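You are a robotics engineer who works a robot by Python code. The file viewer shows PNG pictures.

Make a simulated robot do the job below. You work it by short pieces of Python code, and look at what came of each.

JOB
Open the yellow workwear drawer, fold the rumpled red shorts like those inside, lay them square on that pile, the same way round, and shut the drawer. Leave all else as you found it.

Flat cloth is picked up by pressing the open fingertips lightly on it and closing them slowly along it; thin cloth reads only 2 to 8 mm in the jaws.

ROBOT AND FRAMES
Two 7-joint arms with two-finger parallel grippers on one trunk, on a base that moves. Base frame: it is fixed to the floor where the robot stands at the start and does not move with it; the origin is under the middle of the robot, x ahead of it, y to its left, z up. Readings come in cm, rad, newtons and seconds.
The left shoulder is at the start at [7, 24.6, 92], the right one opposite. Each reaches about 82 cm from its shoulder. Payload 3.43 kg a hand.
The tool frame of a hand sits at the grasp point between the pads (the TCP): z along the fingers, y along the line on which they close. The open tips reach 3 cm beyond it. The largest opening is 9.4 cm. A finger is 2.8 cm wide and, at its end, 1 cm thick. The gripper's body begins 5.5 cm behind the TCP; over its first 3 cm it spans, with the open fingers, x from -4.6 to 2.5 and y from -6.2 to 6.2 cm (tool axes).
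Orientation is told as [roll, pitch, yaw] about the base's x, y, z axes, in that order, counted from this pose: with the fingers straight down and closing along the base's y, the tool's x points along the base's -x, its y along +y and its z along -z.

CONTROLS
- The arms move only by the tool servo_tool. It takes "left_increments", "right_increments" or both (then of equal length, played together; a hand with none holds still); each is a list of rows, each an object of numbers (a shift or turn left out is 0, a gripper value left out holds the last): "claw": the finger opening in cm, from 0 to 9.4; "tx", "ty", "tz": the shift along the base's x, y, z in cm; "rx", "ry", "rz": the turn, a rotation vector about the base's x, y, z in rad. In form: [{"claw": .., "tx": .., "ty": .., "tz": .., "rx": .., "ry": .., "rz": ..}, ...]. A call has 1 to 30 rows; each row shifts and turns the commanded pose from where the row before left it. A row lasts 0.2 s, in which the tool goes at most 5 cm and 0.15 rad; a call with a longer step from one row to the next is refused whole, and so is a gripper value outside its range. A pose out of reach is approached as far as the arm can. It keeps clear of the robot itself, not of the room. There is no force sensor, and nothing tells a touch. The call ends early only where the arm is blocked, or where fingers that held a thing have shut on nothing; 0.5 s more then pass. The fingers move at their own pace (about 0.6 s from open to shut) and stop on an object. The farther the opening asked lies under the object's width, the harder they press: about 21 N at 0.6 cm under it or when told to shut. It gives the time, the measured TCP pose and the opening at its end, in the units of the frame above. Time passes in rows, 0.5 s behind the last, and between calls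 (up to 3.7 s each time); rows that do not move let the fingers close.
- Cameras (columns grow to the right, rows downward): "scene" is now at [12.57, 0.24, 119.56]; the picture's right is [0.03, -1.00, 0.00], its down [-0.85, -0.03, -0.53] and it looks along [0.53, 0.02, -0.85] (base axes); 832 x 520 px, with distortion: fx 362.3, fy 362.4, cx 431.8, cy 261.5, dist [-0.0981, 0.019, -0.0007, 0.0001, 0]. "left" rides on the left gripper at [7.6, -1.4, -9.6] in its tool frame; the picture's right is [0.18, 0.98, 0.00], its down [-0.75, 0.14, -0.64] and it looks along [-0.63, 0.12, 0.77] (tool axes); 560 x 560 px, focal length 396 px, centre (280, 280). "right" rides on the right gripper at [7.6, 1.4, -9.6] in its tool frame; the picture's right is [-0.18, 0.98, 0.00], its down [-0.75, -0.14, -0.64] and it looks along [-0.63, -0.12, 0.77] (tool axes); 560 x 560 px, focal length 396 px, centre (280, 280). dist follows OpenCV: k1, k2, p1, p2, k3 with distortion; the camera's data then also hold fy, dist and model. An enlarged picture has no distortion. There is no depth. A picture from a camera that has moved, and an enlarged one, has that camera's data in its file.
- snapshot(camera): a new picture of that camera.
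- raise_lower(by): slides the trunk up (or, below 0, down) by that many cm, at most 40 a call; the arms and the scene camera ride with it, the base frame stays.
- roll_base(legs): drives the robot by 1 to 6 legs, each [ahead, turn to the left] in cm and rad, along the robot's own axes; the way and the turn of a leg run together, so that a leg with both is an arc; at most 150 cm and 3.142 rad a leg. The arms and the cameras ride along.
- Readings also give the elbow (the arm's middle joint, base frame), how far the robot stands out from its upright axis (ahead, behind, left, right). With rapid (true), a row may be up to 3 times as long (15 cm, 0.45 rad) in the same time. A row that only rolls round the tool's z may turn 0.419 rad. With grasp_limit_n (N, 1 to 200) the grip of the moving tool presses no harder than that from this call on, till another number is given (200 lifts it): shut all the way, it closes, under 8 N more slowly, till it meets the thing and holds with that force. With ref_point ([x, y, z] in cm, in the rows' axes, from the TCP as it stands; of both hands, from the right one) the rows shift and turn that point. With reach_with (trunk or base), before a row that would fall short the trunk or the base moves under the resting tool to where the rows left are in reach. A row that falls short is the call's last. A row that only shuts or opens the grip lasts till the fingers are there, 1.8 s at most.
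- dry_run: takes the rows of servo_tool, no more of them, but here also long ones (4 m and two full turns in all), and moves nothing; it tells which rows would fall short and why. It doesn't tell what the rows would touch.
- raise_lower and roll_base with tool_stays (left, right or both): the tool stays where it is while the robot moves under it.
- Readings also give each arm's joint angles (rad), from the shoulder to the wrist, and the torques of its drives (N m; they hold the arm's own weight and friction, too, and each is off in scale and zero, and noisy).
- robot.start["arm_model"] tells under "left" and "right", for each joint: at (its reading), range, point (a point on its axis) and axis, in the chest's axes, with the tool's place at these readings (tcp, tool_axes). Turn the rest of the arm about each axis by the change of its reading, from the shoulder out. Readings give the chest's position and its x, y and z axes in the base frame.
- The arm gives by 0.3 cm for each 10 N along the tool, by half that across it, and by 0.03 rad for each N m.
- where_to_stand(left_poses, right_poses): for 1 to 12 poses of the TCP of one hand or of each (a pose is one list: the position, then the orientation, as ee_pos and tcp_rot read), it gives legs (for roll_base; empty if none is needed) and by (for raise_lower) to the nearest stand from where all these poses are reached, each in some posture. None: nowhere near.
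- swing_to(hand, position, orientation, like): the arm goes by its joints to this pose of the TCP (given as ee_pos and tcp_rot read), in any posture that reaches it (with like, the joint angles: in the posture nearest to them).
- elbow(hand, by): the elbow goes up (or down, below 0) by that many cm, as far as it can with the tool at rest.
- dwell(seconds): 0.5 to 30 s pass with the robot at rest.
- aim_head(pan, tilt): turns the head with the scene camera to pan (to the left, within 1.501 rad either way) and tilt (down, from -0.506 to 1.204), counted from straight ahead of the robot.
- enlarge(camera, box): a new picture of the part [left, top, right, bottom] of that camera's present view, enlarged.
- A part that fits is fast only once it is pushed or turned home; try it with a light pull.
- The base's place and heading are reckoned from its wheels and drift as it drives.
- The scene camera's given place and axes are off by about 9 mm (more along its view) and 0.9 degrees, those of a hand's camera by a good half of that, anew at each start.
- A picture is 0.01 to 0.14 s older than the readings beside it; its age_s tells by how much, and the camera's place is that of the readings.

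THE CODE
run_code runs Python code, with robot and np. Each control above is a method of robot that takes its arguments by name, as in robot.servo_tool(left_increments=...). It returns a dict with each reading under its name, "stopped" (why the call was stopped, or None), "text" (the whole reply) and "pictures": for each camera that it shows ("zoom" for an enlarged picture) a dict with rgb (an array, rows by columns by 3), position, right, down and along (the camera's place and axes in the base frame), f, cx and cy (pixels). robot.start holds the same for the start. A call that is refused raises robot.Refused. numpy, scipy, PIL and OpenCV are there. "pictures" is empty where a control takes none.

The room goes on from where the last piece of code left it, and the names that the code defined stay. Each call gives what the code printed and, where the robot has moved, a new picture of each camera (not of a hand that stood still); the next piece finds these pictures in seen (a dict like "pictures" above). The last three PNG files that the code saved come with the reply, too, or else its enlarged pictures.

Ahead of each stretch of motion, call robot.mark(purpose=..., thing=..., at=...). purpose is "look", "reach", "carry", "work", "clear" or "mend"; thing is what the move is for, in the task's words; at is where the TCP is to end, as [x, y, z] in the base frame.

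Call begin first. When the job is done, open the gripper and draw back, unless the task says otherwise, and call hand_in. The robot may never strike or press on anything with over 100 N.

Request:
begin()

```text
The code runs in /workdir/runs/start0.
time: 0.0
left_ee_pos: [49.24, 27.87, 89.48]
left_tcp_rot: [0.0, 0.0, 0.0]
left_grip_width: 9.38
left_joint angles: [2.632, 0.782, 0.66, 1.714, -0.356, -1.778, 1.115]
left_joint torques: [14.07, -5.91, 6.79, -5.27, -0.09, -0.01, -0.1]
left_elbow: [19.7, 43.8, 109.9]
right_ee_pos: [53.91, -16.39, 87.55]
right_tcp_rot: [0.0, 0.0, 0.0]
right_grip_width: 9.38
right_joint angles: [2.4, 0.463, 0.815, 1.501, 1.82, 1.669, -2.965]
right_joint torques: [14.22, -0.07, 6.45, -5.67, -0.14, -0.05, -0.02]
right_elbow: [26.6, -35.6, 110.5]
trunk travel left (down, up): [-50.0, 34.0]
robot x, y, heading: [0.3, -0.0, -0.004]
stands out: [59.0, 27.0, 52.0, 44.0]
chest position: [0.01, 0.0, 92.0]
chest axes: [[1.0, 0.0, -0.0001], [0.0, 1.0, 0.0], [0.0001, 0.0, 1.0]]
head pan, tilt: [0.031, 1.014]
at 0 s; pictures: scene, right, left
```

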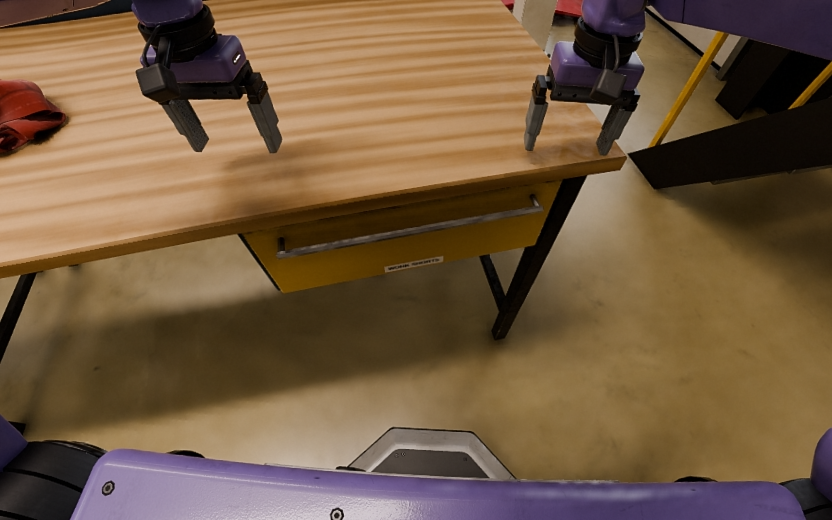

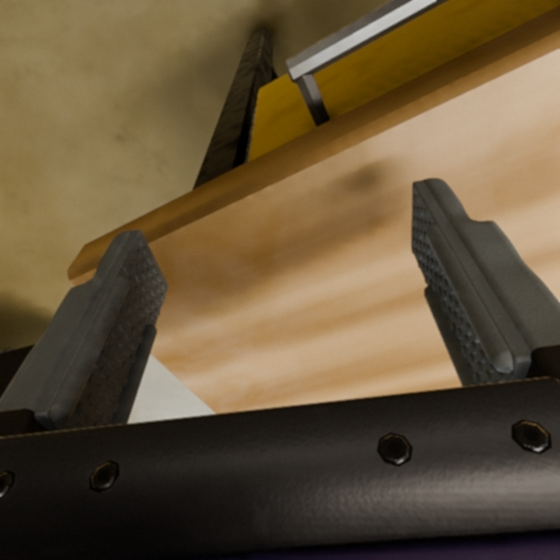

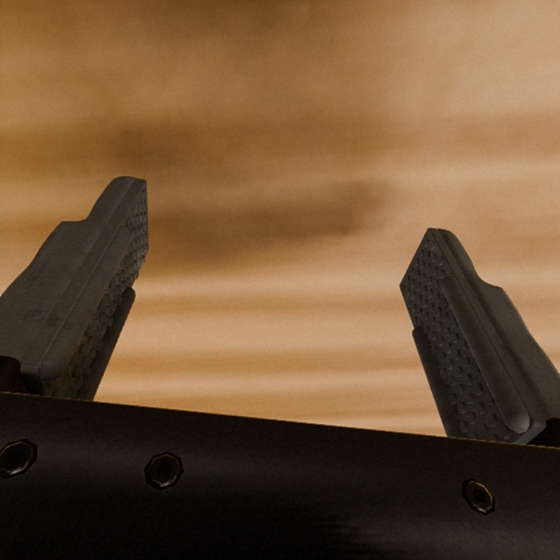

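```python
import json
print(robot.start.keys())
for k,v in robot.start['pictures'].items():
    print(k,{a:b for a,b in v.items() if a!='rgb'})
print(json.dumps(robot.start['arm_model'],default=str)[:3000])
r=robot.enlarge(camera='scene',box=[230,150,630,350])
print(r['text'])
```

```text
dict_keys(['stopped', 'text', 'time', 'left_ee_pos', 'left_tcp_rot', 'left_grip_width', 'left_joint angles', 'left_joint torques', 'left_elbow', 'right_ee_pos', 'right_tcp_rot', 'right_grip_width', 'right_joint angles', 'right_joint torques', 'right_elbow', 'trunk travel left (down, up)', 'robot x, y, heading', 'stands out', 'chest position', 'chest axes', 'head pan, tilt', 'pictures', 'arm_model'])
scene {'position': array([ 12.57,   0.24, 119.56]), 'right': array([ 0.0313, -0.9995,  0.    ]), 'down': array([-0.8482, -0.0266, -0.529 ]), 'along': array([ 0.5288,  0.0166, -0.8486]), 'f': 362.3, 'cx': 431.8, 'cy': 261.5, 'fy': 362.4, 'dist': array([-0.0981,  0.019 , -0.0007,  0.0001,  0.    ]), 'model': 'radial', 'age_s': 0.036}
right {'position': array([ 46.37, -14.89,  97.16]), 'right': array([1.845e-01, 9.828e-01, 7.000e-04]), 'down': array([ 0.7532, -0.1418,  0.6424]), 'along': array([ 0.6314, -0.1181, -0.7665]), 'f': 396.1, 'cx': 280.0, 'cy': 280.0, 'age_s': 0.027}
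left {'position': array([41.65, 26.45, 99.15]), 'right': array([-1.853e-01,  9.827e-01,  8.000e-04]), 'down': array([0.7536, 0.1415, 0.6419]), 'along': array([ 0.6306,  0.1195, -0.7669]), 'f': 396.1, 'cx': 280.0, 'cy': 280.0, 'age_s': 0.043}
{"left": {"at": [2.63178, 0.78261, 0.66026, 1.71426, -0.35675, -1.77779, 1.11596], "range": [[-1.15192, 2.96706], [-0.40143, 2.56563], [-2.56563, 2.56563], [0.03491, 2.51327], [-2.86234, 2.86234], [-2.86234, 2.86234], [-3.00197, 3.00197]], "point": [[6.99, 17.7, 0.01], [6.99, 24.63, 0.01], [9.99, 30.75, 5.39], [19.68, 43.75, 17.91], [30.08, 39.95, 18.69], [49.23, 27.87, 16.5], [49.22, 27.87, 11.0]], "axis": [[0.0, -1.0, 0.0], [-0.8729, 0.0, 0.4879], [-0.346, -0.7051, -0.619], [0.2636, 0.5601, -0.7853], [-0.8417, 0.5312, 0.0963], [-0.7774, -0.381, 0.5006], [0.0004, 0.0002, 1.0]], "slides": [false, false, false, false, false, false, false], "tcp": [49.22, 27.86, -2.5], "tool_axes": [[-1.0, -0.0009, 0.0004], [-0.0009, 1.0, -0.0002], [-0.0004, -0.0002, -1.0]]}, "right": {"at": [2.40053, 0.46251, 0.81507, 1.50046, 1.8209, 1.66906, -2.96601], "range": [[-1.15192, 2.96706], [-0.40143, 2.56563], [-2.56563, 2.56563], [0.03491, 2.51327], [-2.86234, 2.86234], [-2.86234, 2.86234], [-3.00197, 3.00197]], "point": [[6.99, -17.71, 0.01], [6.99, -24.63, 0.01], [12.23, -28.51, 5.74], [26.63, -35.62, 18.46], [36.46, -30.46, 18.58], [53.88, -16.39, 14.57], [53.88, -16.39, 9.07]], "axis": [[0.0, -1.0, 0.0], [0.7379, 0.0, -0.675], [0.604, -0.4462, 0.6603], [-0.3304, 0.6137, 0.717], [0.7659, 0.6183, -0.1763], [-0.1505, 0.8526, -0.5004], [0.0005, -0.0001, -1.0]], "slides": [false, false, false, false, false, false, false], "tcp": [53.89, -16.4, -4.43], "tool_axes": [[-1.0, 0.0007, -0.0005], [0.0007, 1.0, -0.0001], [0.0005, -0.0001, -1.0]]}}
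2.00 times; it has an f, cx and cy of its own
at 0 s; pictures: 002_zoom.png
```

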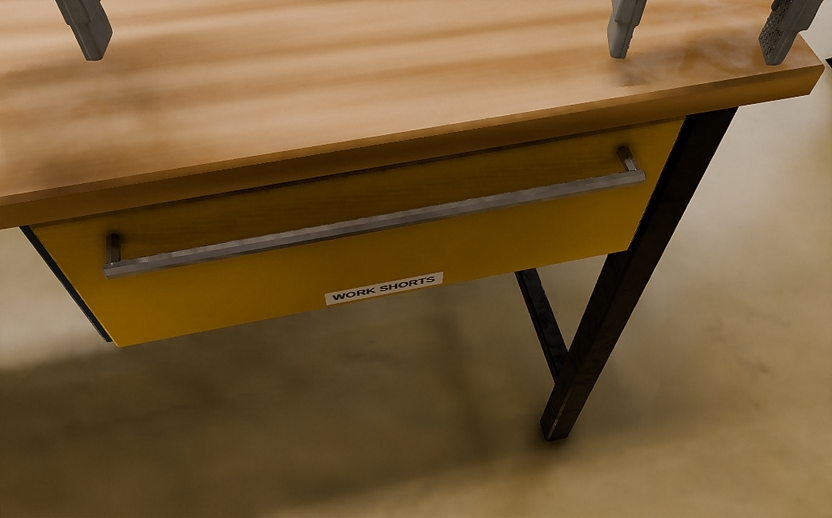

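```python
import cv2
from PIL import Image
from scipy.spatial.transform import Rotation as Rot
def ray(p,u,v):
    if 'dist' in p and p.get('dist') is not None:
        K=np.array([[p['f'],0,p['cx']],[0,p.get('fy',p['f']),p['cy']],[0,0,1]])
        x,y=cv2.undistortPointsIter(np.array([[[u,v]]],float),K,np.array(p['dist'],float),None,None,(3,100,1e-9))[0,0]
    else:
        x=(u-p['cx'])/p['f'];y=(v-p['cy'])/p['f']
    d=np.array(p['right'])*x+np.array(p['down'])*y+np.array(p['along'])
    return np.array(p['position'],float),d/np.linalg.norm(d)
def onz(p,u,v,z):
    o,d=ray(p,u,v);return o+d*(z-o[2])/d[2]
def proj(p,P):
    P=np.atleast_2d(np.array(P,float))-p['position']
    c=np.stack([P@p['right'],P@p['down'],P@p['along']],1)
    x=c[:,0]/c[:,2];y=c[:,1]/c[:,2]
    if 'dist' in p and p.get('dist') is not None:
        k1,k2,p1,p2,k3=p['dist'];r2=x*x+y*y;s=1+k1*r2+k2*r2**2+k3*r2**3
        x,y=x*s+2*p1*x*y+p2*(r2+2*x*x),y*s+p1*(r2+2*y*y)+2*p2*x*y
    return np.stack([p['f']*x+p['cx'],p.get('fy',p['f'])*y+p['cy']],1)
def tri(*obs):
    A=np.zeros((3,3));b=np.zeros(3);R=[]
    for p,u,v in obs:
        o,d=ray(p,u,v);M=np.eye(3)-np.outer(d,d);A+=M;b+=M@o;R.append((o,M))
    X=np.linalg.solve(A,b)
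    return X,[round(float(np.linalg.norm(M@(X-o))),2) for o,M in R]
np.set_printoptions(precision=2,suppress=True)
S0=robot.start['pictures']
robot.mark(purpose='look',thing='red shorts',at=[49.24,27.87,89.48])
r=robot.aim_head(pan=0.65,tilt=0.8)
print(r['text'])
```

```text
time: 1.4
left_ee_pos: [49.24, 27.87, 89.47]
left_tcp_rot: [0.0, 0.0, 0.0]
left_grip_width: 9.38
left_joint angles: [2.632, 0.782, 0.66, 1.714, -0.356, -1.778, 1.115]
left_joint torques: [13.72, -6.1, 6.81, -5.5, -0.07, -0.01, -0.05]
left_elbow: [19.7, 43.8, 109.9]
right_ee_pos: [53.91, -16.39, 87.54]
right_tcp_rot: [0.0, 0.0, 0.0]
right_grip_width: 9.38
right_joint angles: [2.4, 0.463, 0.815, 1.501, 1.82, 1.669, -2.965]
right_joint torques: [14.01, 0.45, 6.16, -5.93, -0.05, 0.04, -0.02]
right_elbow: [26.6, -35.6, 110.5]
trunk travel left (down, up): [-50.0, 34.0]
robot x, y, heading: [0.3, -0.0, -0.004]
stands out: [59.0, 27.0, 52.0, 44.0]
chest position: [0.01, 0.01, 92.0]
chest axes: [[1.0, 0.0, -0.0001], [0.0, 1.0, -0.0001], [0.0001, 0.0001, 1.0]]
head pan, tilt: [0.649, 0.799]
at 1 s; pictures: scene
```

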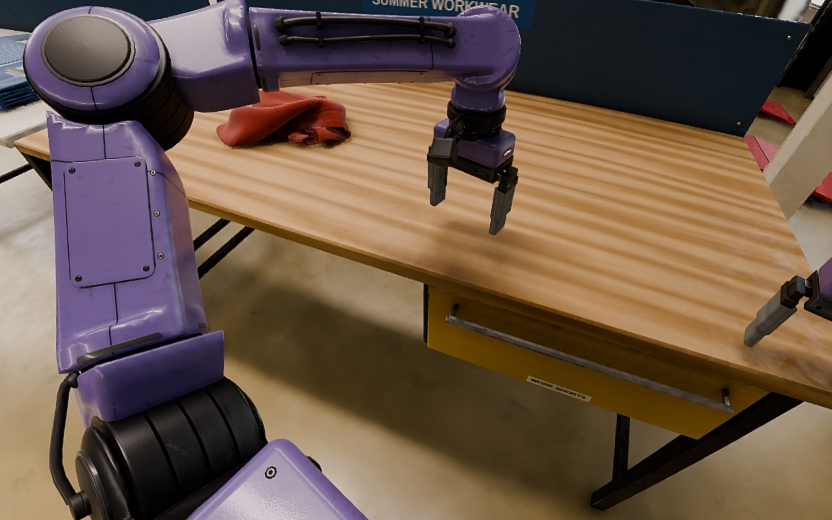

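```python
S1=seen['scene']
print({a:b for a,b in S1.items() if a!='rgb'})
z=robot.enlarge(camera='scene',box=[190,60,390,185])['pictures']['zoom']
z2=robot.enlarge(camera='scene',box=[400,240,832,510])['pictures']['zoom']
z3=robot.enlarge(camera='scene',box=[0,0,300,190])['pictures']['zoom']
s=S0['scene'];rr=S0['right']
print('table corner top',tri((s,626,156),(rr,68,274)))
print('handle end',tri((s,542,207),(rr,289,66)))
print('handle post',tri((s,532,197),(rr,322,122)))
print('drawer corner',tri((s,535,245),(rr,259,88)))
print('foot',tri((s,497,339),(rr,262,28)), onz(s,497,339,0))
```

```text
{'position': array([ 12.15,   5.43, 121.33]), 'right': array([ 0.6, -0.8,  0. ]), 'down': array([-0.57, -0.43, -0.7 ]), 'along': array([ 0.56,  0.42, -0.72]), 'f': 362.3, 'cx': 431.8, 'cy': 261.5, 'fy': 362.4, 'dist': array([-0.1 ,  0.02, -0.  ,  0.  ,  0.  ]), 'model': 'radial', 'age_s': 0.043}
table corner top (array([ 58.02, -29.53,  80.17]), [0.46, 0.46])
handle end (array([ 50.48, -15.61,  76.17]), [0.41, 0.41])
handle post (array([ 53.48, -14.46,  75.36]), [0.58, 0.58])
drawer corner (array([ 55.17, -19.  ,  59.05]), [0.59, 0.59])
foot (array([ 58.89, -21.71,  -6.74]), [0.45, 0.45]) [ 56.24 -20.93   0.  ]
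at 1 s; pictures: 005_zoom.png, 006_zoom.png, 007_zoom.png
```

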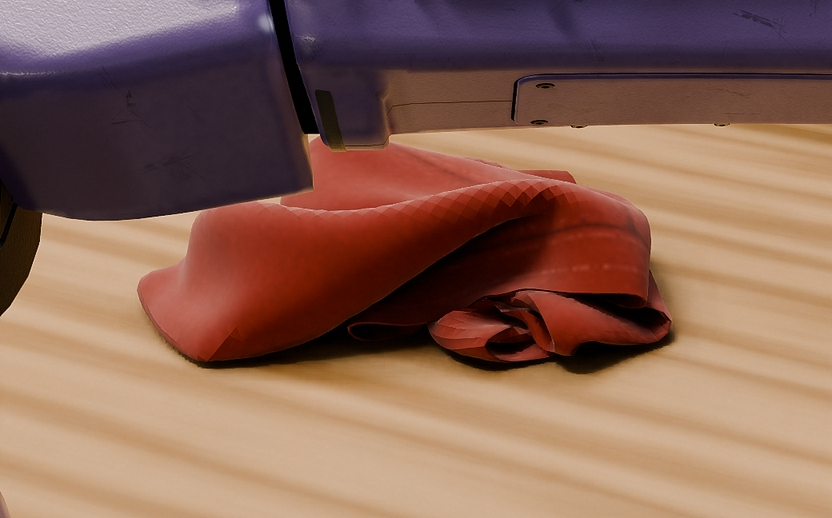

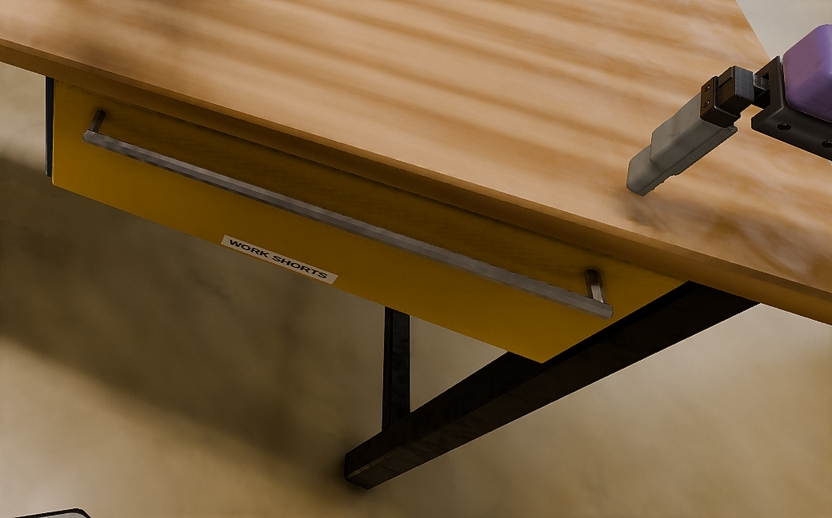

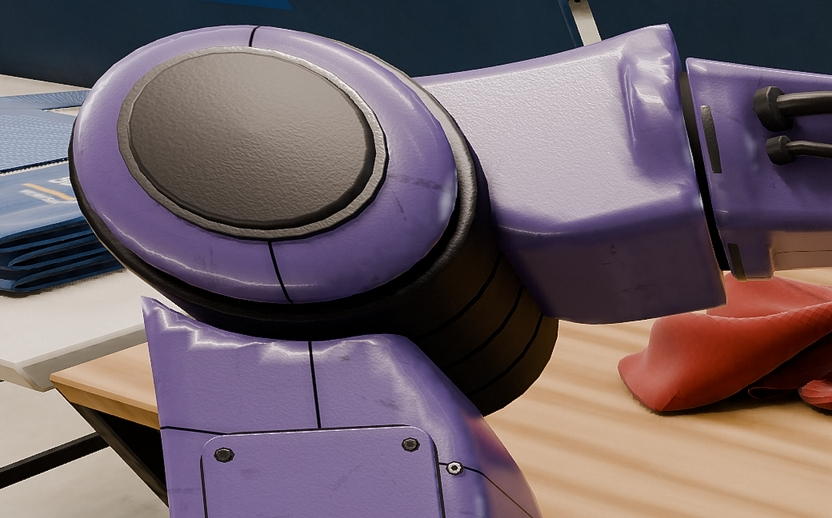

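```python
np.set_printoptions(precision=2,suppress=True)
for zt in (79,80,81):
    print('z',zt)
    print(' S0 edge',[onz(s,u,v,zt) for u,v in [(0,265),(240,222),(626,156)]])
    print(' S1 edge',[onz(S1,u,v,zt) for u,v in [(18,141),(190,196),(430,274),(830,399)]])
    print(' S1 back',[onz(S1,u,v,zt) for u,v in [(742,138),(515,92)]])
    print(' shorts',[onz(S1,u,v,zt) for u,v in [(238,147),(345,144),(222,129),(328,100)]])
print('handle', [onz(s,u,v,75.5) for u,v in [(277,255),(542,208)]],[onz(S1,u,v,75.5) for u,v in [(445,318),(733,410)]])
print(tri((s,277,255),(S1,445,318)),tri((s,542,208),(S1,733,410)))
Image.fromarray(cv2.resize(rr['rgb'][:300,40:560],None,fx=2,fy=2,interpolation=cv2.INTER_CUBIC)).save('a.png')
Image.fromarray(cv2.resize(s['rgb'][130:270,480:650],None,fx=6,fy=6,interpolation=cv2.INTER_CUBIC)).save('b.png')
```

```text
z 79
 S0 edge [array([35.15, 64.92, 79.  ]), array([43.74, 29.23, 79.  ]), array([ 59.78, -31.01,  79.  ])]
 S1 edge [array([ 11.04, 155.06,  79.  ]), array([29.5 , 82.19, 79.  ]), array([42.57, 28.89, 79.  ]), array([ 56.29, -25.85,  79.  ])]
 S1 back [array([134.42,  -9.11,  79.  ]), array([119.73,  54.38,  79.  ])]
 shorts [array([47.36, 92.66, 79.  ]), array([63.9 , 71.29, 79.  ]), array([ 50.38, 106.07,  79.  ]), array([80.07, 96.38, 79.  ])]
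z 80
 S0 edge [array([34.6 , 63.33, 80.  ]), array([42.98, 28.52, 80.  ]), array([ 58.61, -30.24,  80.  ])]
 S1 edge [array([ 11.07, 151.52,  80.  ]), array([29.09, 80.38, 80.  ]), array([41.85, 28.34, 80.  ]), array([ 55.25, -25.11,  80.  ])]
 S1 back [array([131.53,  -8.77,  80.  ]), array([117.18,  53.23,  80.  ])]
 shorts [array([46.53, 90.6 , 80.  ]), array([62.68, 69.73, 80.  ]), array([ 49.48, 103.69,  80.  ]), array([78.47, 94.23, 80.  ])]
z 81
 S0 edge [array([34.04, 61.73, 81.  ]), array([42.21, 27.8 , 81.  ]), array([ 57.45, -29.47,  81.  ])]
 S1 edge [array([ 11.09, 147.99,  81.  ]), array([28.68, 78.56, 81.  ]), array([41.13, 27.78, 81.  ]), array([ 54.2 , -24.37,  81.  ])]
 S1 back [array([128.64,  -8.43,  81.  ]), array([114.64,  52.07,  81.  ])]
 shorts [array([45.7 , 88.54, 81.  ]), array([61.45, 68.18, 81.  ]), array([ 48.57, 101.31,  81.  ]), array([76.86, 92.08, 81.  ])]
handle [array([40.43, 23.98, 75.5 ]), array([ 50.63, -16.18,  75.5 ])] [array([39.23, 23.45, 75.5 ]), array([ 49.91, -16.49,  75.5 ])]
(array([37.42, 21.87, 79.44]), [0.46, 0.46]) (array([ 45.94, -14.16,  80.63]), [0.21, 0.21])
at 1 s; pictures: a.png, b.png
```

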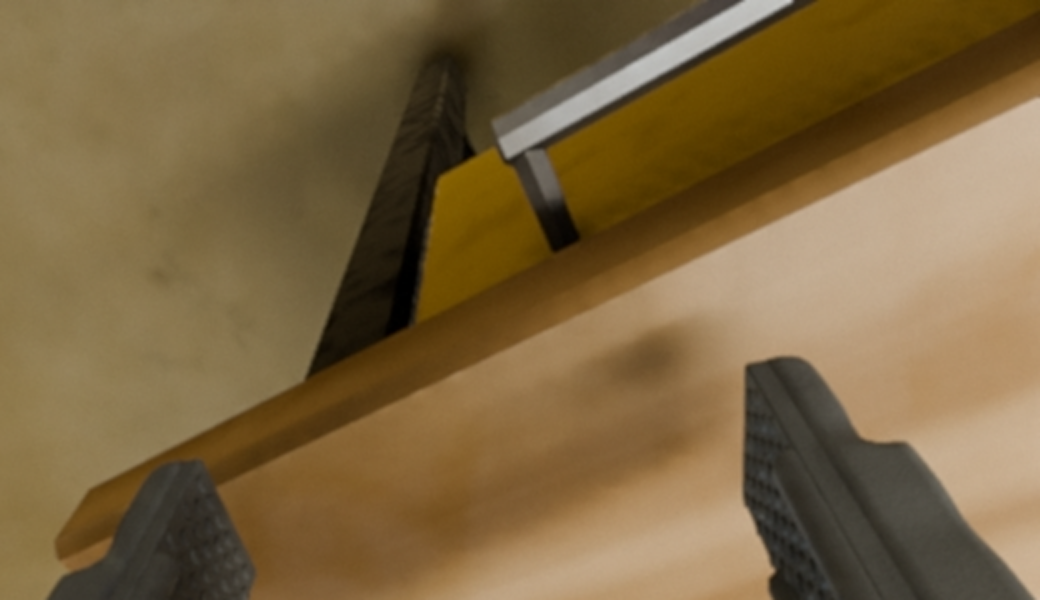

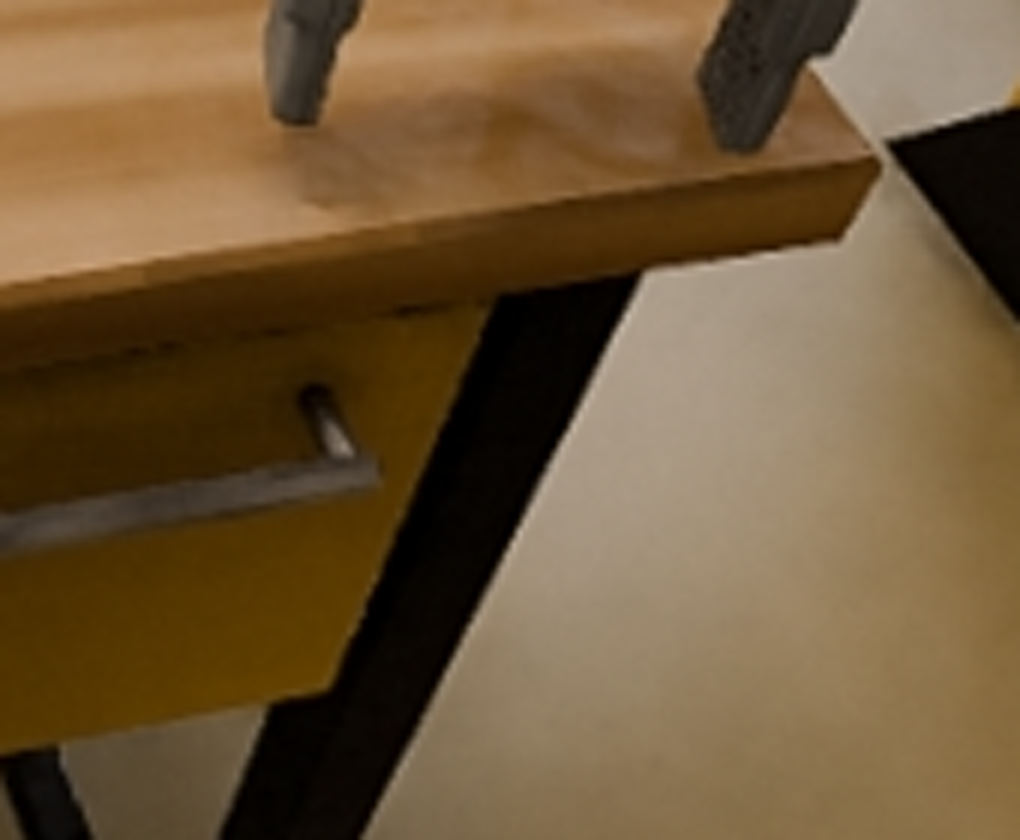

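```python
zf=robot.enlarge(camera='scene',box=[400,140,560,240])['pictures']['zoom']
print({a:b for a,b in zf.items() if a!='rgb'})
def crop(p,box,k,name,grid=True,gain=1.0):
    x0,y0,x1,y1=box
    im=cv2.resize(p['rgb'][y0:y1,x0:x1],None,fx=k,fy=k,interpolation=cv2.INTER_CUBIC)
    if gain!=1.0: im=(255*(im/255.)**(1/gain)).astype(np.uint8)
    if name: Image.fromarray(im).save(name)
    return im
a=crop(s,(170,110,300,170),7,None,gain=1.5);b=crop(s,(505,110,635,170),7,None,gain=1.5)
Image.fromarray(np.vstack([a,b])).save('a.png')
Image.fromarray(zf['rgb']).save('b.png')
for h,c in (('left',[49.24,27.87,89.48]),('right',[53.91,-16.39,87.55])):
    P=[np.array(c)+[0,y,-3] for y in (5.2,-5.2)]
    print(h,proj(s,P),proj(S1,P),proj(zf,P),proj(S0[h],P))
```

```text
{'position': array([ 12.15,   5.43, 121.33]), 'right': array([ 0.6, -0.8,  0. ]), 'down': array([-0.57, -0.43, -0.7 ]), 'along': array([ 0.56,  0.42, -0.72]), 'f': 1827.8, 'cx': 166.4, 'cy': 626.6, 'age_s': 0.043}
left [[203.85 157.11]
 [274.92 156.66]] [[434.49 205.48]
 [491.31 231.72]] [[180.01 343.47]
 [467.59 475.99]] [[411.8  241.76]
 [135.35 196.9 ]]
right [[520.16 148.61]
 [590.88 151.53]] [[736.51 332.62]
 [827.34 375.43]] [[1820.41 1013.74]
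 [2407.26 1274.32]] [[422.1  196.58]
 [144.58 241.7 ]]
at 1 s; pictures: a.png, b.png
```

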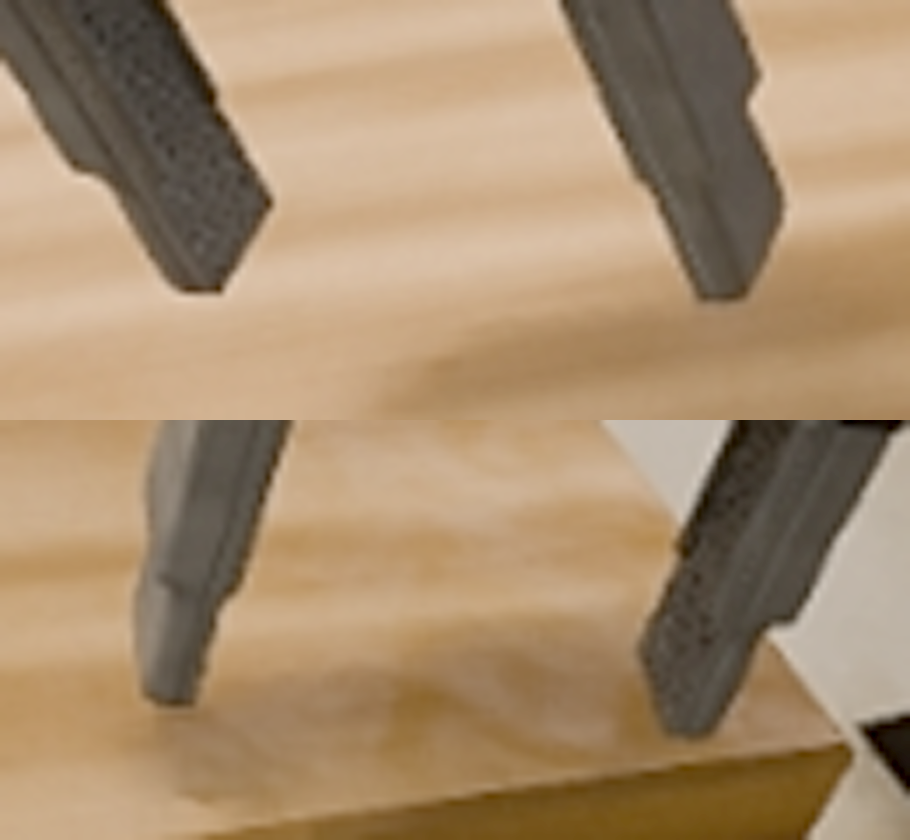

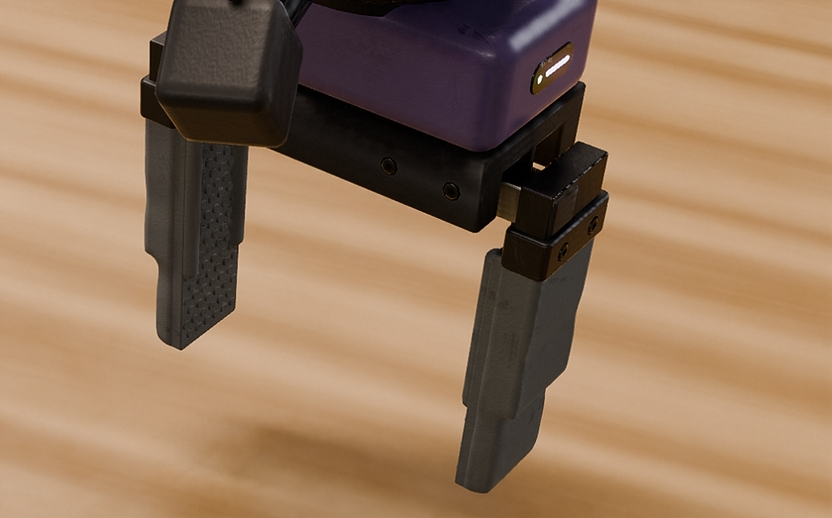

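```python
from scipy.optimize import least_squares
def corr(p,c):
    q=dict(p);M=np.stack([p['right'],p['down'],p['along']],1)
    U,_,Vt=np.linalg.svd(M);M=U@Vt
    q['position']=np.array(p['position'])+M@c[:3]
    M2=M@Rot.from_rotvec(c[3:]).as_matrix()
    q['right'],q['down'],q['along']=M2.T
    return q
L=np.array([49.24,27.87,89.48]);Rr=np.array([53.91,-16.39,87.55])
OBS=[(s,L+[-1.4,4.69,-3],(201.3,151.4),1),(s,L+[1.4,4.69,-3],(208.6,138.6),1),(s,L+[-1.4,-4.69,-3],(269.3,152.1),1),
(s,Rr+[-1.4,4.69,-3],(532.4,150.3),1),(s,Rr+[-1.4,-4.69,-3],(599.9,154.9),1),(s,Rr+[1.4,-4.69,-3],(596,143.1),1),
(zf,L+[-1.4,4.69,-3],(181,350),5),(zf,L+[1.4,4.69,-3],(235,306),5),(zf,L+[-1.4,-4.69,-3],(455,482),5),
(z2,Rr+[-1.4,4.69,-3],(641,196),2)]
def res(c):
    o=[(proj(corr(p,c),P)[0]-uv)/k for p,P,uv,k in OBS]
    return np.concatenate(o+[c[:3]/0.9,c[3:]/0.012])
f=least_squares(res,np.zeros(6));print(f.x[:3],np.degrees(f.x[3:]));print(f.fun)
print(res(np.zeros(6)))
CS=f.x
sc=corr(s,CS);S1c=corr(S1,CS)
print('corner',tri((sc,626.3,156.2),(rr,68.5,274)))
print('handle end',tri((sc,542.5,206.5),(rr,288.5,66)))
print('foot',tri((sc,497,339),(rr,262,28)),onz(sc,497,339,0))
print(tri((sc,277,255),(S1c,445,318)),tri((sc,542,208),(S1c,733,410)))
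for zt in (80,81,82):
    print('z',zt)
    print(' S0 edge',[onz(sc,u,v,zt) for u,v in [(0,265),(240,222),(626,156)]])
    print(' S1 edge',[onz(S1c,u,v,zt) for u,v in [(18,141),(190,196),(430,274),(830,399)]])
```

```text
[-0.65  0.53  1.59] [ 0.04  0.27 -1.25]
[-0.21  0.54  0.65 -0.66 -0.91  0.9   0.57  0.58 -0.7   0.35 -0.99 -1.13
  0.85 -0.36  1.13 -0.16 -0.36 -0.62  0.03  0.49 -0.72  0.59  1.76  0.06
  0.39 -1.81]
[  2.14  12.77   2.31  11.62  -0.88  11.78  -7.6    5.07 -10.36   3.11
 -10.53   1.85  -3.01   4.33  -3.1    4.39  -5.59   2.51 -11.69  -4.63
   0.     0.     0.     0.     0.     0.  ]
corner (array([ 57.22, -28.12,  80.89]), [0.15, 0.15])
handle end (array([ 50.88, -15.33,  75.05]), [0.04, 0.04])
foot (array([ 58.62, -21.63,  -4.77]), [0.5, 0.5]) [ 56.63 -21.18   0.  ]
(array([39.93, 24.09, 74.08]), [0.18, 0.18]) (array([ 48.55, -14.39,  77.41]), [0.06, 0.06])
z 80
 S0 edge [array([32.66, 59.73, 80.  ]), array([41.41, 27.62, 80.  ]), array([ 58.19, -28.59,  80.  ])]
 S1 edge [array([ 10.15, 139.73,  80.  ]), array([27.91, 76.73, 80.  ]), array([41.16, 28.26, 80.  ]), array([ 55.68, -23.77,  80.  ])]
z 81
 S0 edge [array([32.14, 58.17, 81.  ]), array([40.66, 26.92, 81.  ]), array([ 57.  , -27.81,  81.  ])]
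 S1 edge [array([ 10.2 , 136.38,  81.  ]), array([27.52, 74.96, 81.  ]), array([40.44, 27.71, 81.  ]), array([ 54.59, -23.02,  81.  ])]
z 82
 S0 edge [array([31.62, 56.62, 82.  ]), array([39.91, 26.21, 82.  ]), array([ 55.81, -27.03,  82.  ])]
 S1 edge [array([ 10.26, 133.03,  82.  ]), array([27.13, 73.2 , 82.  ]), array([39.71, 27.16, 82.  ]), array([ 53.5 , -22.26,  82.  ])]
at 1 s; pictures: none, as the robot has not moved
```

```python
TH=0.276
nv=np.array([np.cos(TH),np.sin(TH),0]);lv=np.array([-np.sin(TH),np.cos(TH),0]);zv=np.array([0,0,1.])
def T(P): 
    P=np.array(P,float);return np.stack([P@nv,P@lv,P[...,2]],-1)
def B(n,l,z): return n*nv+l*lv+z*zv
R0=np.diag([-1.,1,-1])
def rpy2R(r): return Rot.from_euler('xyz',r).as_matrix()@R0
def R2rpy(R): return Rot.from_matrix(R@R0).as_euler('xyz')
ST={}
def upd(r):
    for k,v in r.items():
        if k not in('pictures','text'): ST[k]=v
    return r
def show(r=None):
    if r is not None: upd(r)
    print('t',ST['time'],'stopped',ST['stopped'],'base',ST['robot x, y, heading'],'chest',ST['chest position'])
    for h in('left','right'):
        print(h,'T',T(ST[h+'_ee_pos']),'rot',ST[h+'_tcp_rot'],'w',ST[h+'_grip_width'],'q',ST[h+'_joint angles'],'elb',T(ST[h+'_elbow']))
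robot.mark(purpose='reach',thing='yellow workwear drawer',at=[32,-16.3,102.5])
show(robot.raise_lower(by=15))
show(robot.roll_base(legs=[[-22,0]]))
show(robot.aim_head(pan=0.0,tilt=0.95))
```

```text
t 3.8 stopped None base [0.3, -0.0, -0.004] chest [0.05, 0.01, 107.03]
left T [ 55.05  13.39 104.39] rot [-0.002, 0.002, 0.002] w 9.38 q [2.628, 0.784, 0.661, 1.714, -0.36, -1.777, 1.115] elb [ 30.89  36.77 124.9 ]
right T [ 47.45 -30.51 102.44] rot [0.0, 0.0, 0.0] w 9.38 q [2.398, 0.464, 0.817, 1.501, 1.819, 1.667, -2.965] elb [ 15.96 -41.62 125.4 ]
t 5.9 stopped None base [-22.06, -0.04, -0.001] chest [-22.2, 0.07, 107.03]
left T [ 33.67  19.38 104.55] rot [0.0, 0.0, -0.002] w 9.38 q [2.63, 0.784, 0.661, 1.714, -0.358, -1.778, 1.117] elb [  9.72  42.77 124.9 ]
right T [ 25.97 -24.46 102.6 ] rot [0.0, -0.002, -0.004] w 9.38 q [2.4, 0.464, 0.817, 1.501, 1.819, 1.67, -2.965] elb [ -5.4  -35.58 125.5 ]
t 7.3 stopped None base [-22.07, -0.04, -0.001] chest [-22.09, 0.07, 107.03]
left T [ 33.78  19.35 104.49] rot [0.0, 0.0, -0.002] w 9.38 q [2.63, 0.784, 0.661, 1.714, -0.358, -1.778, 1.117] elb [  9.72  42.77 124.9 ]
right T [ 26.06 -24.5  102.54] rot [0.0, 0.0, -0.004] w 9.38 q [2.4, 0.464, 0.817, 1.501, 1.819, 1.67, -2.965] elb [ -5.4  -35.58 125.5 ]
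at 7 s; pictures: scene, right, left
```

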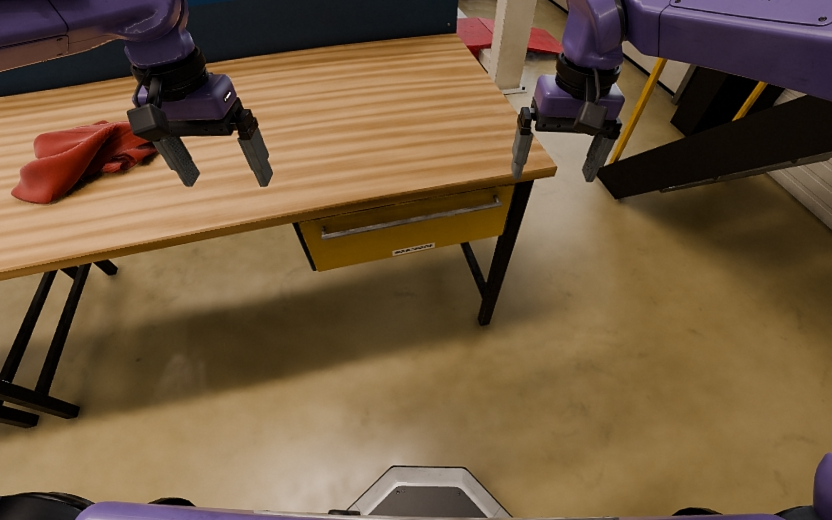

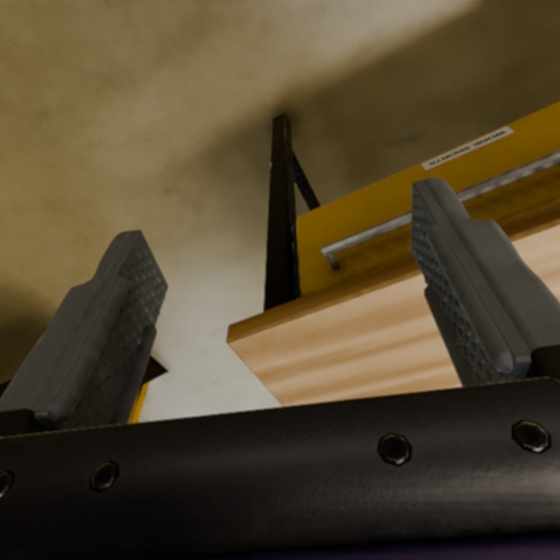

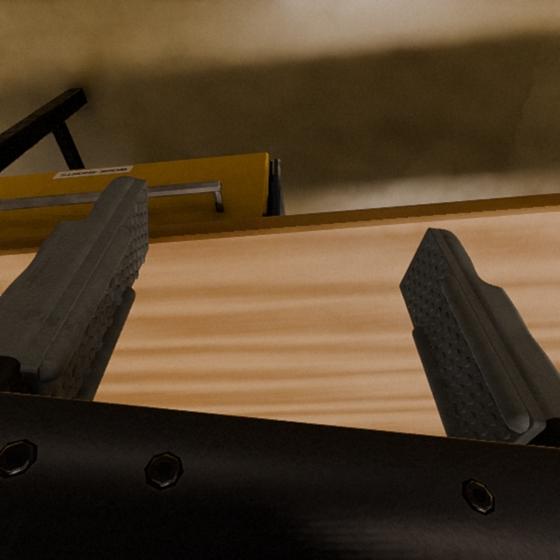

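```python
S2=dict(seen)
def Z(cam,box):
    return robot.enlarge(camera=cam,box=list(box))['pictures']['zoom']
za=Z('scene',(280,150,570,290));zb=Z('right',(220,190,390,360));zc=Z('left',(170,130,300,260))
```

```text
at 7 s; pictures: 013_zoom.png, 014_zoom.png, 015_zoom.png
```

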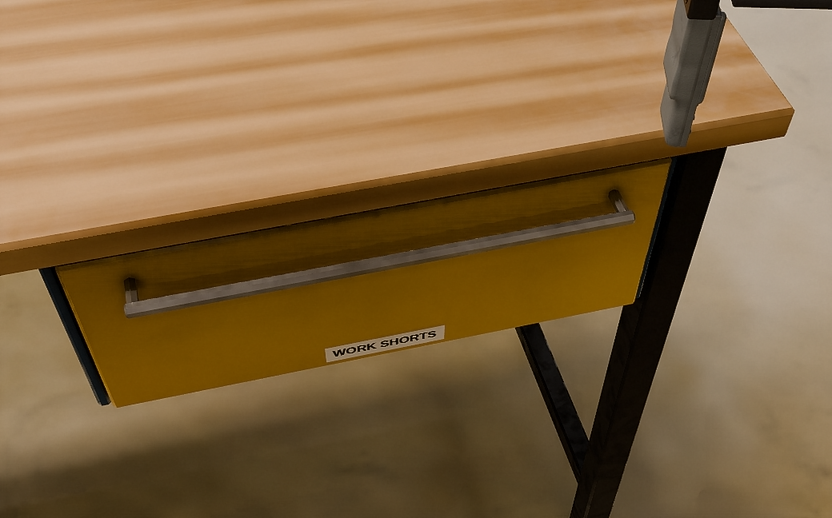

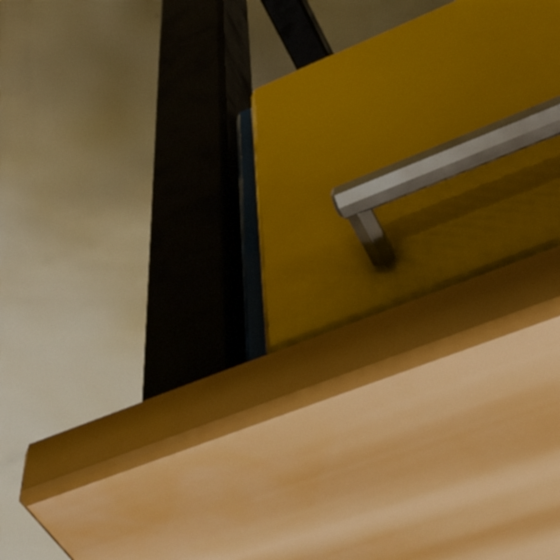

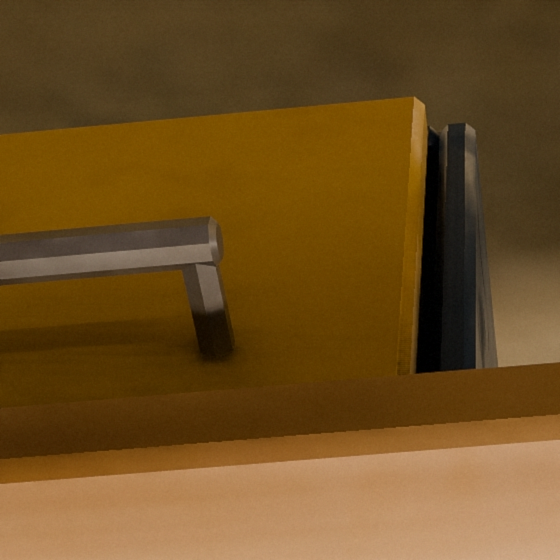

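```python
zac=corr(za,CS)
def tt(*o):
    X,e=tri(*o);return T(X),e
print('h right end',tt((zac,633,216),(zb,339,205)))
print('post R base',tt((zac,615,194),(zb,384,262)))
print('h left end',tt((zac,126,310),(zc,217,240)))
print('post L base',tt((zac,130,283),(zc,217,351)))
print('front BL',tt((zac,118,407),(zc,415,97)))
print('front BR',tt((zac,634,303),(zb,255,90)))
print('table corner top',tt((zac,794,110),(zb,21,502)),'bot',tt((zac,785,135),(zb,30,445)))
def path(h,way,step=4.0,astep=0.13,start=None,n=None):
    """way: list of (pos(base), R or None, claw or None) -> rows"""
    p=np.array(ST[h+'_ee_pos'],float) if start is None else start[0];R=rpy2R(ST[h+'_tcp_rot']) if start is None else start[1]
    rows=[]
    for i,(P,RR,c) in enumerate(way):
        RR=R if RR is None else RR
        d=np.array(P)-p;rv=Rot.from_matrix(RR@R.T).as_rotvec()
        k=max(1,int(np.ceil(max(np.linalg.norm(d)/step,np.linalg.norm(rv)/astep)))) if n is None else n[i]
        for j in range(k):
            row=dict(zip(('tx','ty','tz','rx','ry','rz'),map(float,np.r_[d/k,rv/k])))
            if c is not None: row['claw']=float(c)
            rows.append(row)
        p=np.array(P,float);R=RR
    return rows
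def Rtool(z,y):
    z=np.array(z,float);z/=np.linalg.norm(z);y=np.array(y,float);y-=z*(y@z);y/=np.linalg.norm(y)
    return np.stack([np.cross(y,z),y,z],1)
al=np.radians(50)
dH=np.sin(al)*nv-np.cos(al)*zv
RH=Rtool(dH,np.cos(al)*nv+np.sin(al)*zv)
H=B(44.6,-8.3,75)
rows=path('right',[(H-dH*9,RH,4),(H-dH*1.5,None,None),(H-dH*1.5-nv*20,None,None),(H-dH*1.5-nv*35,None,None)],step=10,astep=0.3)
print(robot.dry_run(right_increments=rows)['text'])
```

```text
h right end (array([ 45.82, -29.02,  73.71]), [0.57, 0.57])
post R base (array([ 48.63, -28.45,  73.92]), [0.71, 0.71])
h left end (array([45.32, 11.86, 73.87]), [0.25, 0.25])
post L base (array([48.56, 11.29, 73.48]), [0.44, 0.44])
front BL (array([48.83, 16.09, 57.15]), [0.17, 0.17])
front BR (array([ 49.54, -33.59,  56.83]), [0.65, 0.65])
table corner top (array([ 52.37, -46.2 ,  76.  ]), [0.55, 0.55]) bot (array([ 50.88, -45.02,  74.61]), [0.52, 0.52])
every row is in reach
at 7 s; pictures: scene
```

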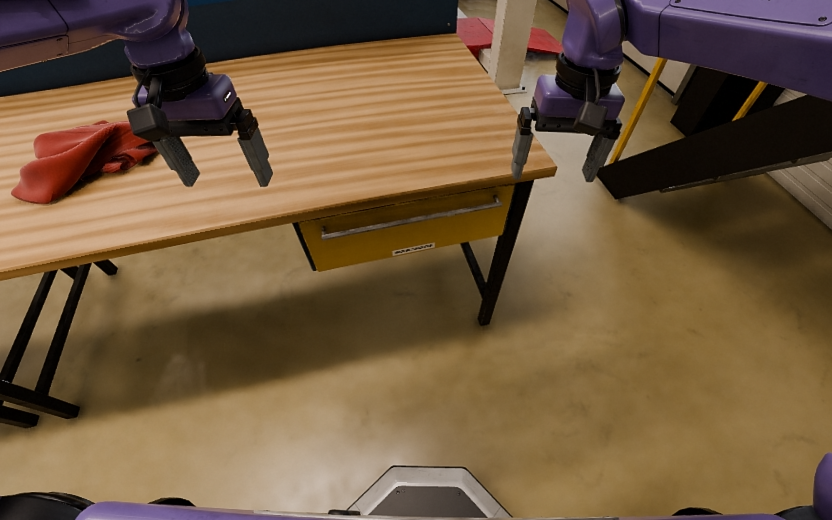

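```python
def cur(h): return np.array(ST[h+'_ee_pos'],float),rpy2R(ST[h+'_tcp_rot'])
def go(left=None,right=None,**kw):
    a={}
    if left is not None and right is not None:
        while len(left)<len(right): left=left+[{}]
        while len(right)<len(left): right=right+[{}]
    if left is not None:a['left_increments']=left
    if right is not None:a['right_increments']=right
    r=robot.servo_tool(**a,**kw);show(r);return r
H=B(45.0,-8.4,74.4)
P=H-dH*8
robot.mark(purpose='reach',thing='yellow workwear drawer handle',at=list(H-dH*1.5))
r=go(right=path('right',[(P,RH,4.0)],astep=0.135))
```

```text
t 10.3 stopped None base [-22.07, -0.04, -0.001] chest [-22.1, 0.06, 106.98]
left T [ 33.77  19.35 104.5 ] rot [0.0, 0.0, -0.002] w 9.38 q [2.63, 0.782, 0.661, 1.712, -0.356, -1.78, 1.117] elb [  9.72  42.77 124.9 ]
right T [38.78 -8.33 79.52] rot [0.871, -0.004, -1.29] w 4.01 q [1.806, 0.105, 0.836, 1.527, 0.466, 0.827, 0.052] elb [  6.04 -28.21 111.8 ]
at 10 s; pictures: scene, right
```

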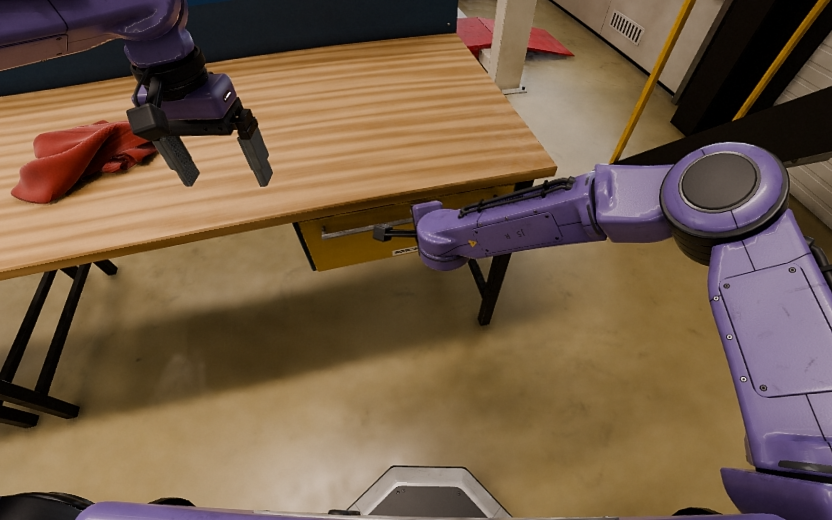

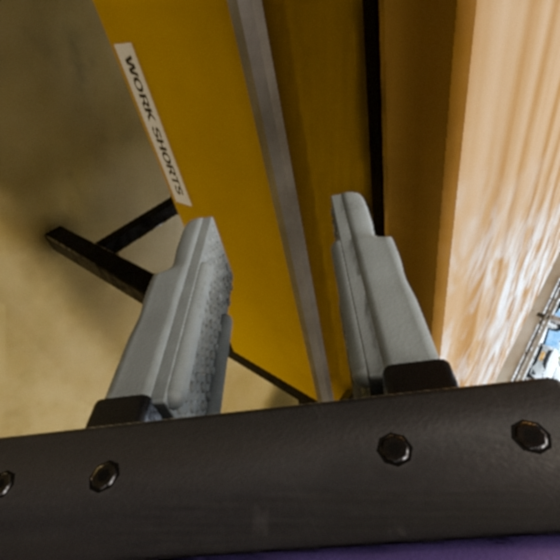

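```python
S3=dict(seen);c3=S3['right']
def line2(p,u,v):
    o,d=ray(p,u,v);o=T(o);d=T(d);return o[[0,2]],d[[0,2]]/np.linalg.norm(d[[0,2]])
def x2(*obs):
    A=np.zeros((2,2));b=np.zeros(2);Ms=[]
    for p,u,v in obs:
        o,d=line2(p,u,v);M=np.eye(2)-np.outer(d,d);A+=M;b+=M@o;Ms.append((M,o))
    X=np.linalg.solve(A,b);return X,[round(float(np.linalg.norm(M@(X-o))),2) for M,o in Ms]
for uv in [(246,0),(283,200),(322,380)]:
    print('bar',x2((c3,*uv),(rr,360,33)),x2((c3,*uv),(zb,450,162)),x2((c3,*uv),(zc,100,250)))
print('lip bottom',x2((c3,383,150),(rr,300,141)),x2((c3,383,150),(zb,300,343)))
print('lip top',x2((c3,463,150),(rr,300,172)),x2((c3,463,150),(zb,300,409)))
print(T(c3['position']))
for n_,z_ in [(44.6,75),(45,74.4),(45.4,73.8)]:
    print(proj(c3,[B(n_,l_,z_) for l_ in(0,-8,-20)]))
```

```text
bar (array([45.28, 73.97]), [0.0, 0.0]) (array([48.71, 70.55]), [0.0, 0.0]) (array([45.66, 73.59]), [0.0, 0.0])
bar (array([45.31, 73.81]), [0.0, 0.0]) (array([49.11, 69.98]), [0.0, 0.0]) (array([45.78, 73.33]), [0.0, 0.0])
bar (array([45.22, 74.26]), [0.0, 0.0]) (array([48.03, 71.51]), [0.0, 0.0]) (array([45.44, 74.04]), [0.0, 0.0])
lip bottom (array([47.3 , 78.42]), [0.0, 0.0]) (array([48.59, 77.7 ]), [0.0, 0.0])
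lip top (array([47.27, 81.78]), [0.0, 0.0]) (array([48.  , 81.53]), [0.0, 0.0])
[32.4  -0.66 86.78]
[[240.85 -68.5 ]
 [283.92 165.35]
 [316.35 341.45]]
[[236.56 -66.34]
 [279.51 159.82]
 [312.54 333.77]]
[[232.62 -64.35]
 [275.36 154.63]
 [308.88 326.41]]
at 10 s; pictures: none, as the robot has not moved
```

```python
H=B(45.3,-8.4,74.0)
G=H-dH*1.6
r=go(right=path('right',[(G-dH*2,RH,3.2),(G,None,None)],n=[2,2])+[{'claw':0}])
```

```text
t 11.9 stopped stopped in row 5 (right hand): the arm was blocked; the commanded pose is now the measured one base [-22.07, -0.04, -0.003] chest [-22.24, 0.01, 106.97]
left T [ 33.62  19.33 104.58] rot [0.0, 0.0, -0.002] w 9.38 q [2.63, 0.782, 0.661, 1.712, -0.356, -1.78, 1.117] elb [  9.72  42.77 124.9 ]
right T [43.72 -8.56 75.57] rot [0.878, 0.002, -1.293] w 1.12 q [1.634, -0.005, 0.829, 1.182, 0.55, 0.675, -0.016] elb [  7.2  -25.22 106.8 ]
at 12 s; pictures: scene, right
```

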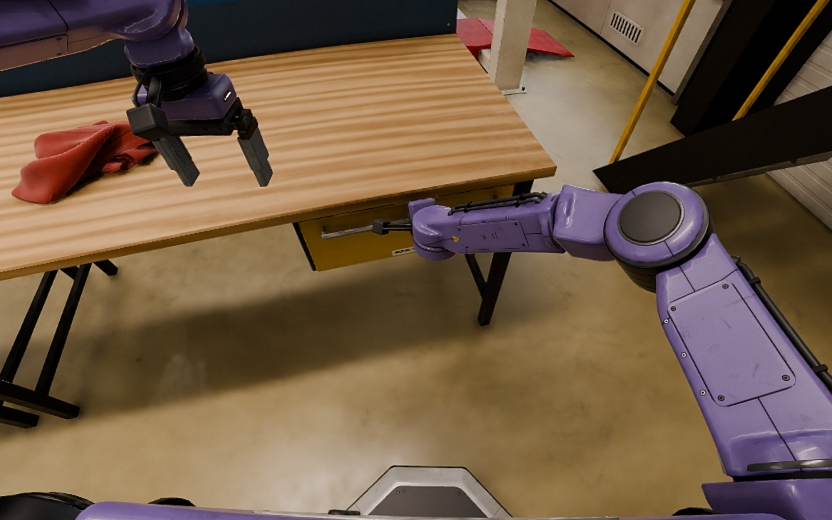

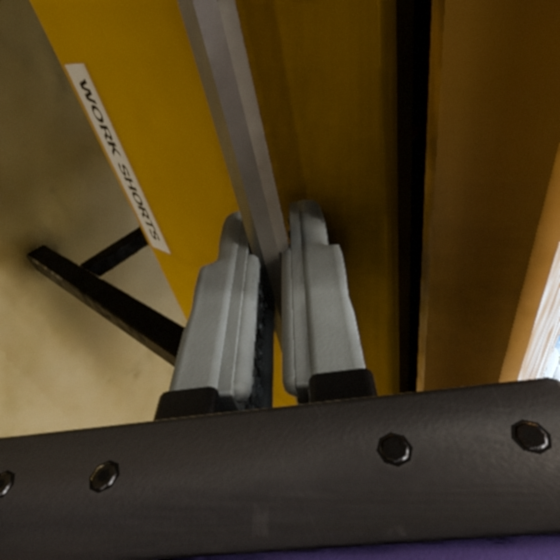

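```python
S4=dict(seen);c4=S4['right']
print(r['text'])
print('bar',x2((c3,246,0),(c4,208,0)),x2((c3,283,200),(c4,260,200)))
print('label',tt((c3,132,42),(c4,84,63)),tt((c3,191,206),(c4,170,254)))
print('lip bottom',x2((c3,383,150),(c4,426,150)),'top',x2((c3,455,260),(c4,537,260)))
print(x2((c4,260,200),(rr,360,33)))
zz=Z('right',(180,130,380,330))
```

```text
time: 11.9
left_ee_pos: [27.08, 27.76, 104.58]
left_tcp_rot: [0.0, 0.0, -0.002]
left_grip_width: 9.38
left_joint angles: [2.63, 0.782, 0.661, 1.712, -0.356, -1.78, 1.117]
left_joint torques: [14.39, -6.4, 6.73, -5.56, -0.02, -0.04, -0.1]
left_elbow: [-2.3, 43.8, 124.9]
right_ee_pos: [44.4, 3.68, 75.57]
right_tcp_rot: [0.878, 0.002, -1.293]
right_grip_width: 1.12
right_joint angles: [1.634, -0.005, 0.829, 1.182, 0.55, 0.675, -0.016]
right_joint torques: [16.27, 0.43, 5.84, -5.29, -0.44, -0.26, 0.2]
right_elbow: [13.8, -22.3, 106.8]
right joints allow a turn about the tool's z of: [4.363, -1.571]
trunk travel left (down, up): [-65.0, 19.0]
robot x, y, heading: [-22.07, -0.04, -0.003]
stands out: [70.0, 27.0, 52.0, 31.0]
chest position: [-22.24, 0.01, 106.97]
chest axes: [[1.0, -0.0026, 0.0015], [0.0026, 1.0, 0.0006], [-0.0015, -0.0006, 1.0]]
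head pan, tilt: [0.002, 0.948]
stopped in row 5 (right hand): the arm was blocked; the commanded pose is now the measured one
bar (array([43.57, 75.67]), [0.0, 0.0]) (array([45.12, 74.  ]), [0.0, 0.0])
label (array([46.76, -3.16, 62.69]), [0.02, 0.02]) (array([ 46.94, -14.28,  62.26]), [0.0, 0.0])
lip bottom (array([46.39, 78.93]), [0.0, 0.0]) top (array([48.65, 81.54]), [0.0, 0.0])
(array([45.32, 73.77]), [0.0, 0.0])
at 12 s; pictures: 022_zoom.png
```

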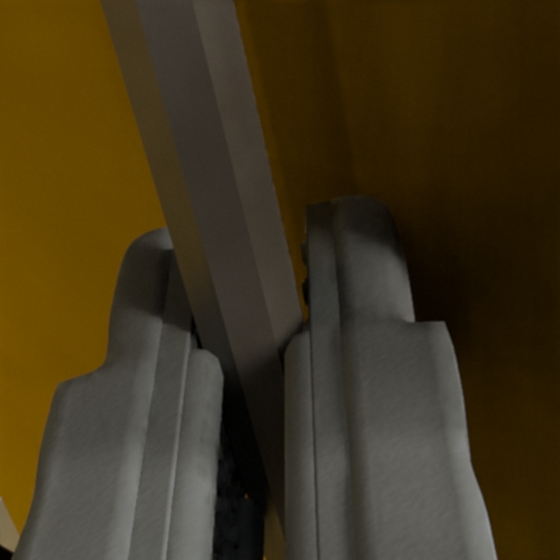

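```python
def prof(vec,steps):
    u=np.array(vec,float);u/=np.linalg.norm(u)
    return [dict(zip(('tx','ty','tz'),map(float,u*s_))) for s_ in steps]
p0,_=cur('right');HG=T(p0)
robot.mark(purpose='work',thing='yellow workwear drawer',at=list(p0-nv*28))
r=go(right=prof(-nv,[0.5,1,1.5,2,2.5,3,3,3,3,2.5,2.5,2,1.5]))
print(ST['right_joint torques'])
```

```text
t 15.0 stopped None base [-22.07, -0.04, -0.003] chest [-22.12, 0.07, 106.99]
left T [ 33.75  19.35 104.5 ] rot [0.0, 0.0, -0.002] w 9.38 q [2.632, 0.782, 0.661, 1.712, -0.356, -1.778, 1.115] elb [  9.72  42.77 124.9 ]
right T [16.51 -8.67 75.75] rot [0.894, -0.002, -1.3] w 1.5 q [1.864, 0.169, 0.663, 2.269, -0.143, 1.485, 0.387] elb [  5.06 -30.21 113.1 ]
[3.83, -1.2, 2.93, 4.37, 1.19, -1.28, 0.15]
at 15 s; pictures: scene, right
```

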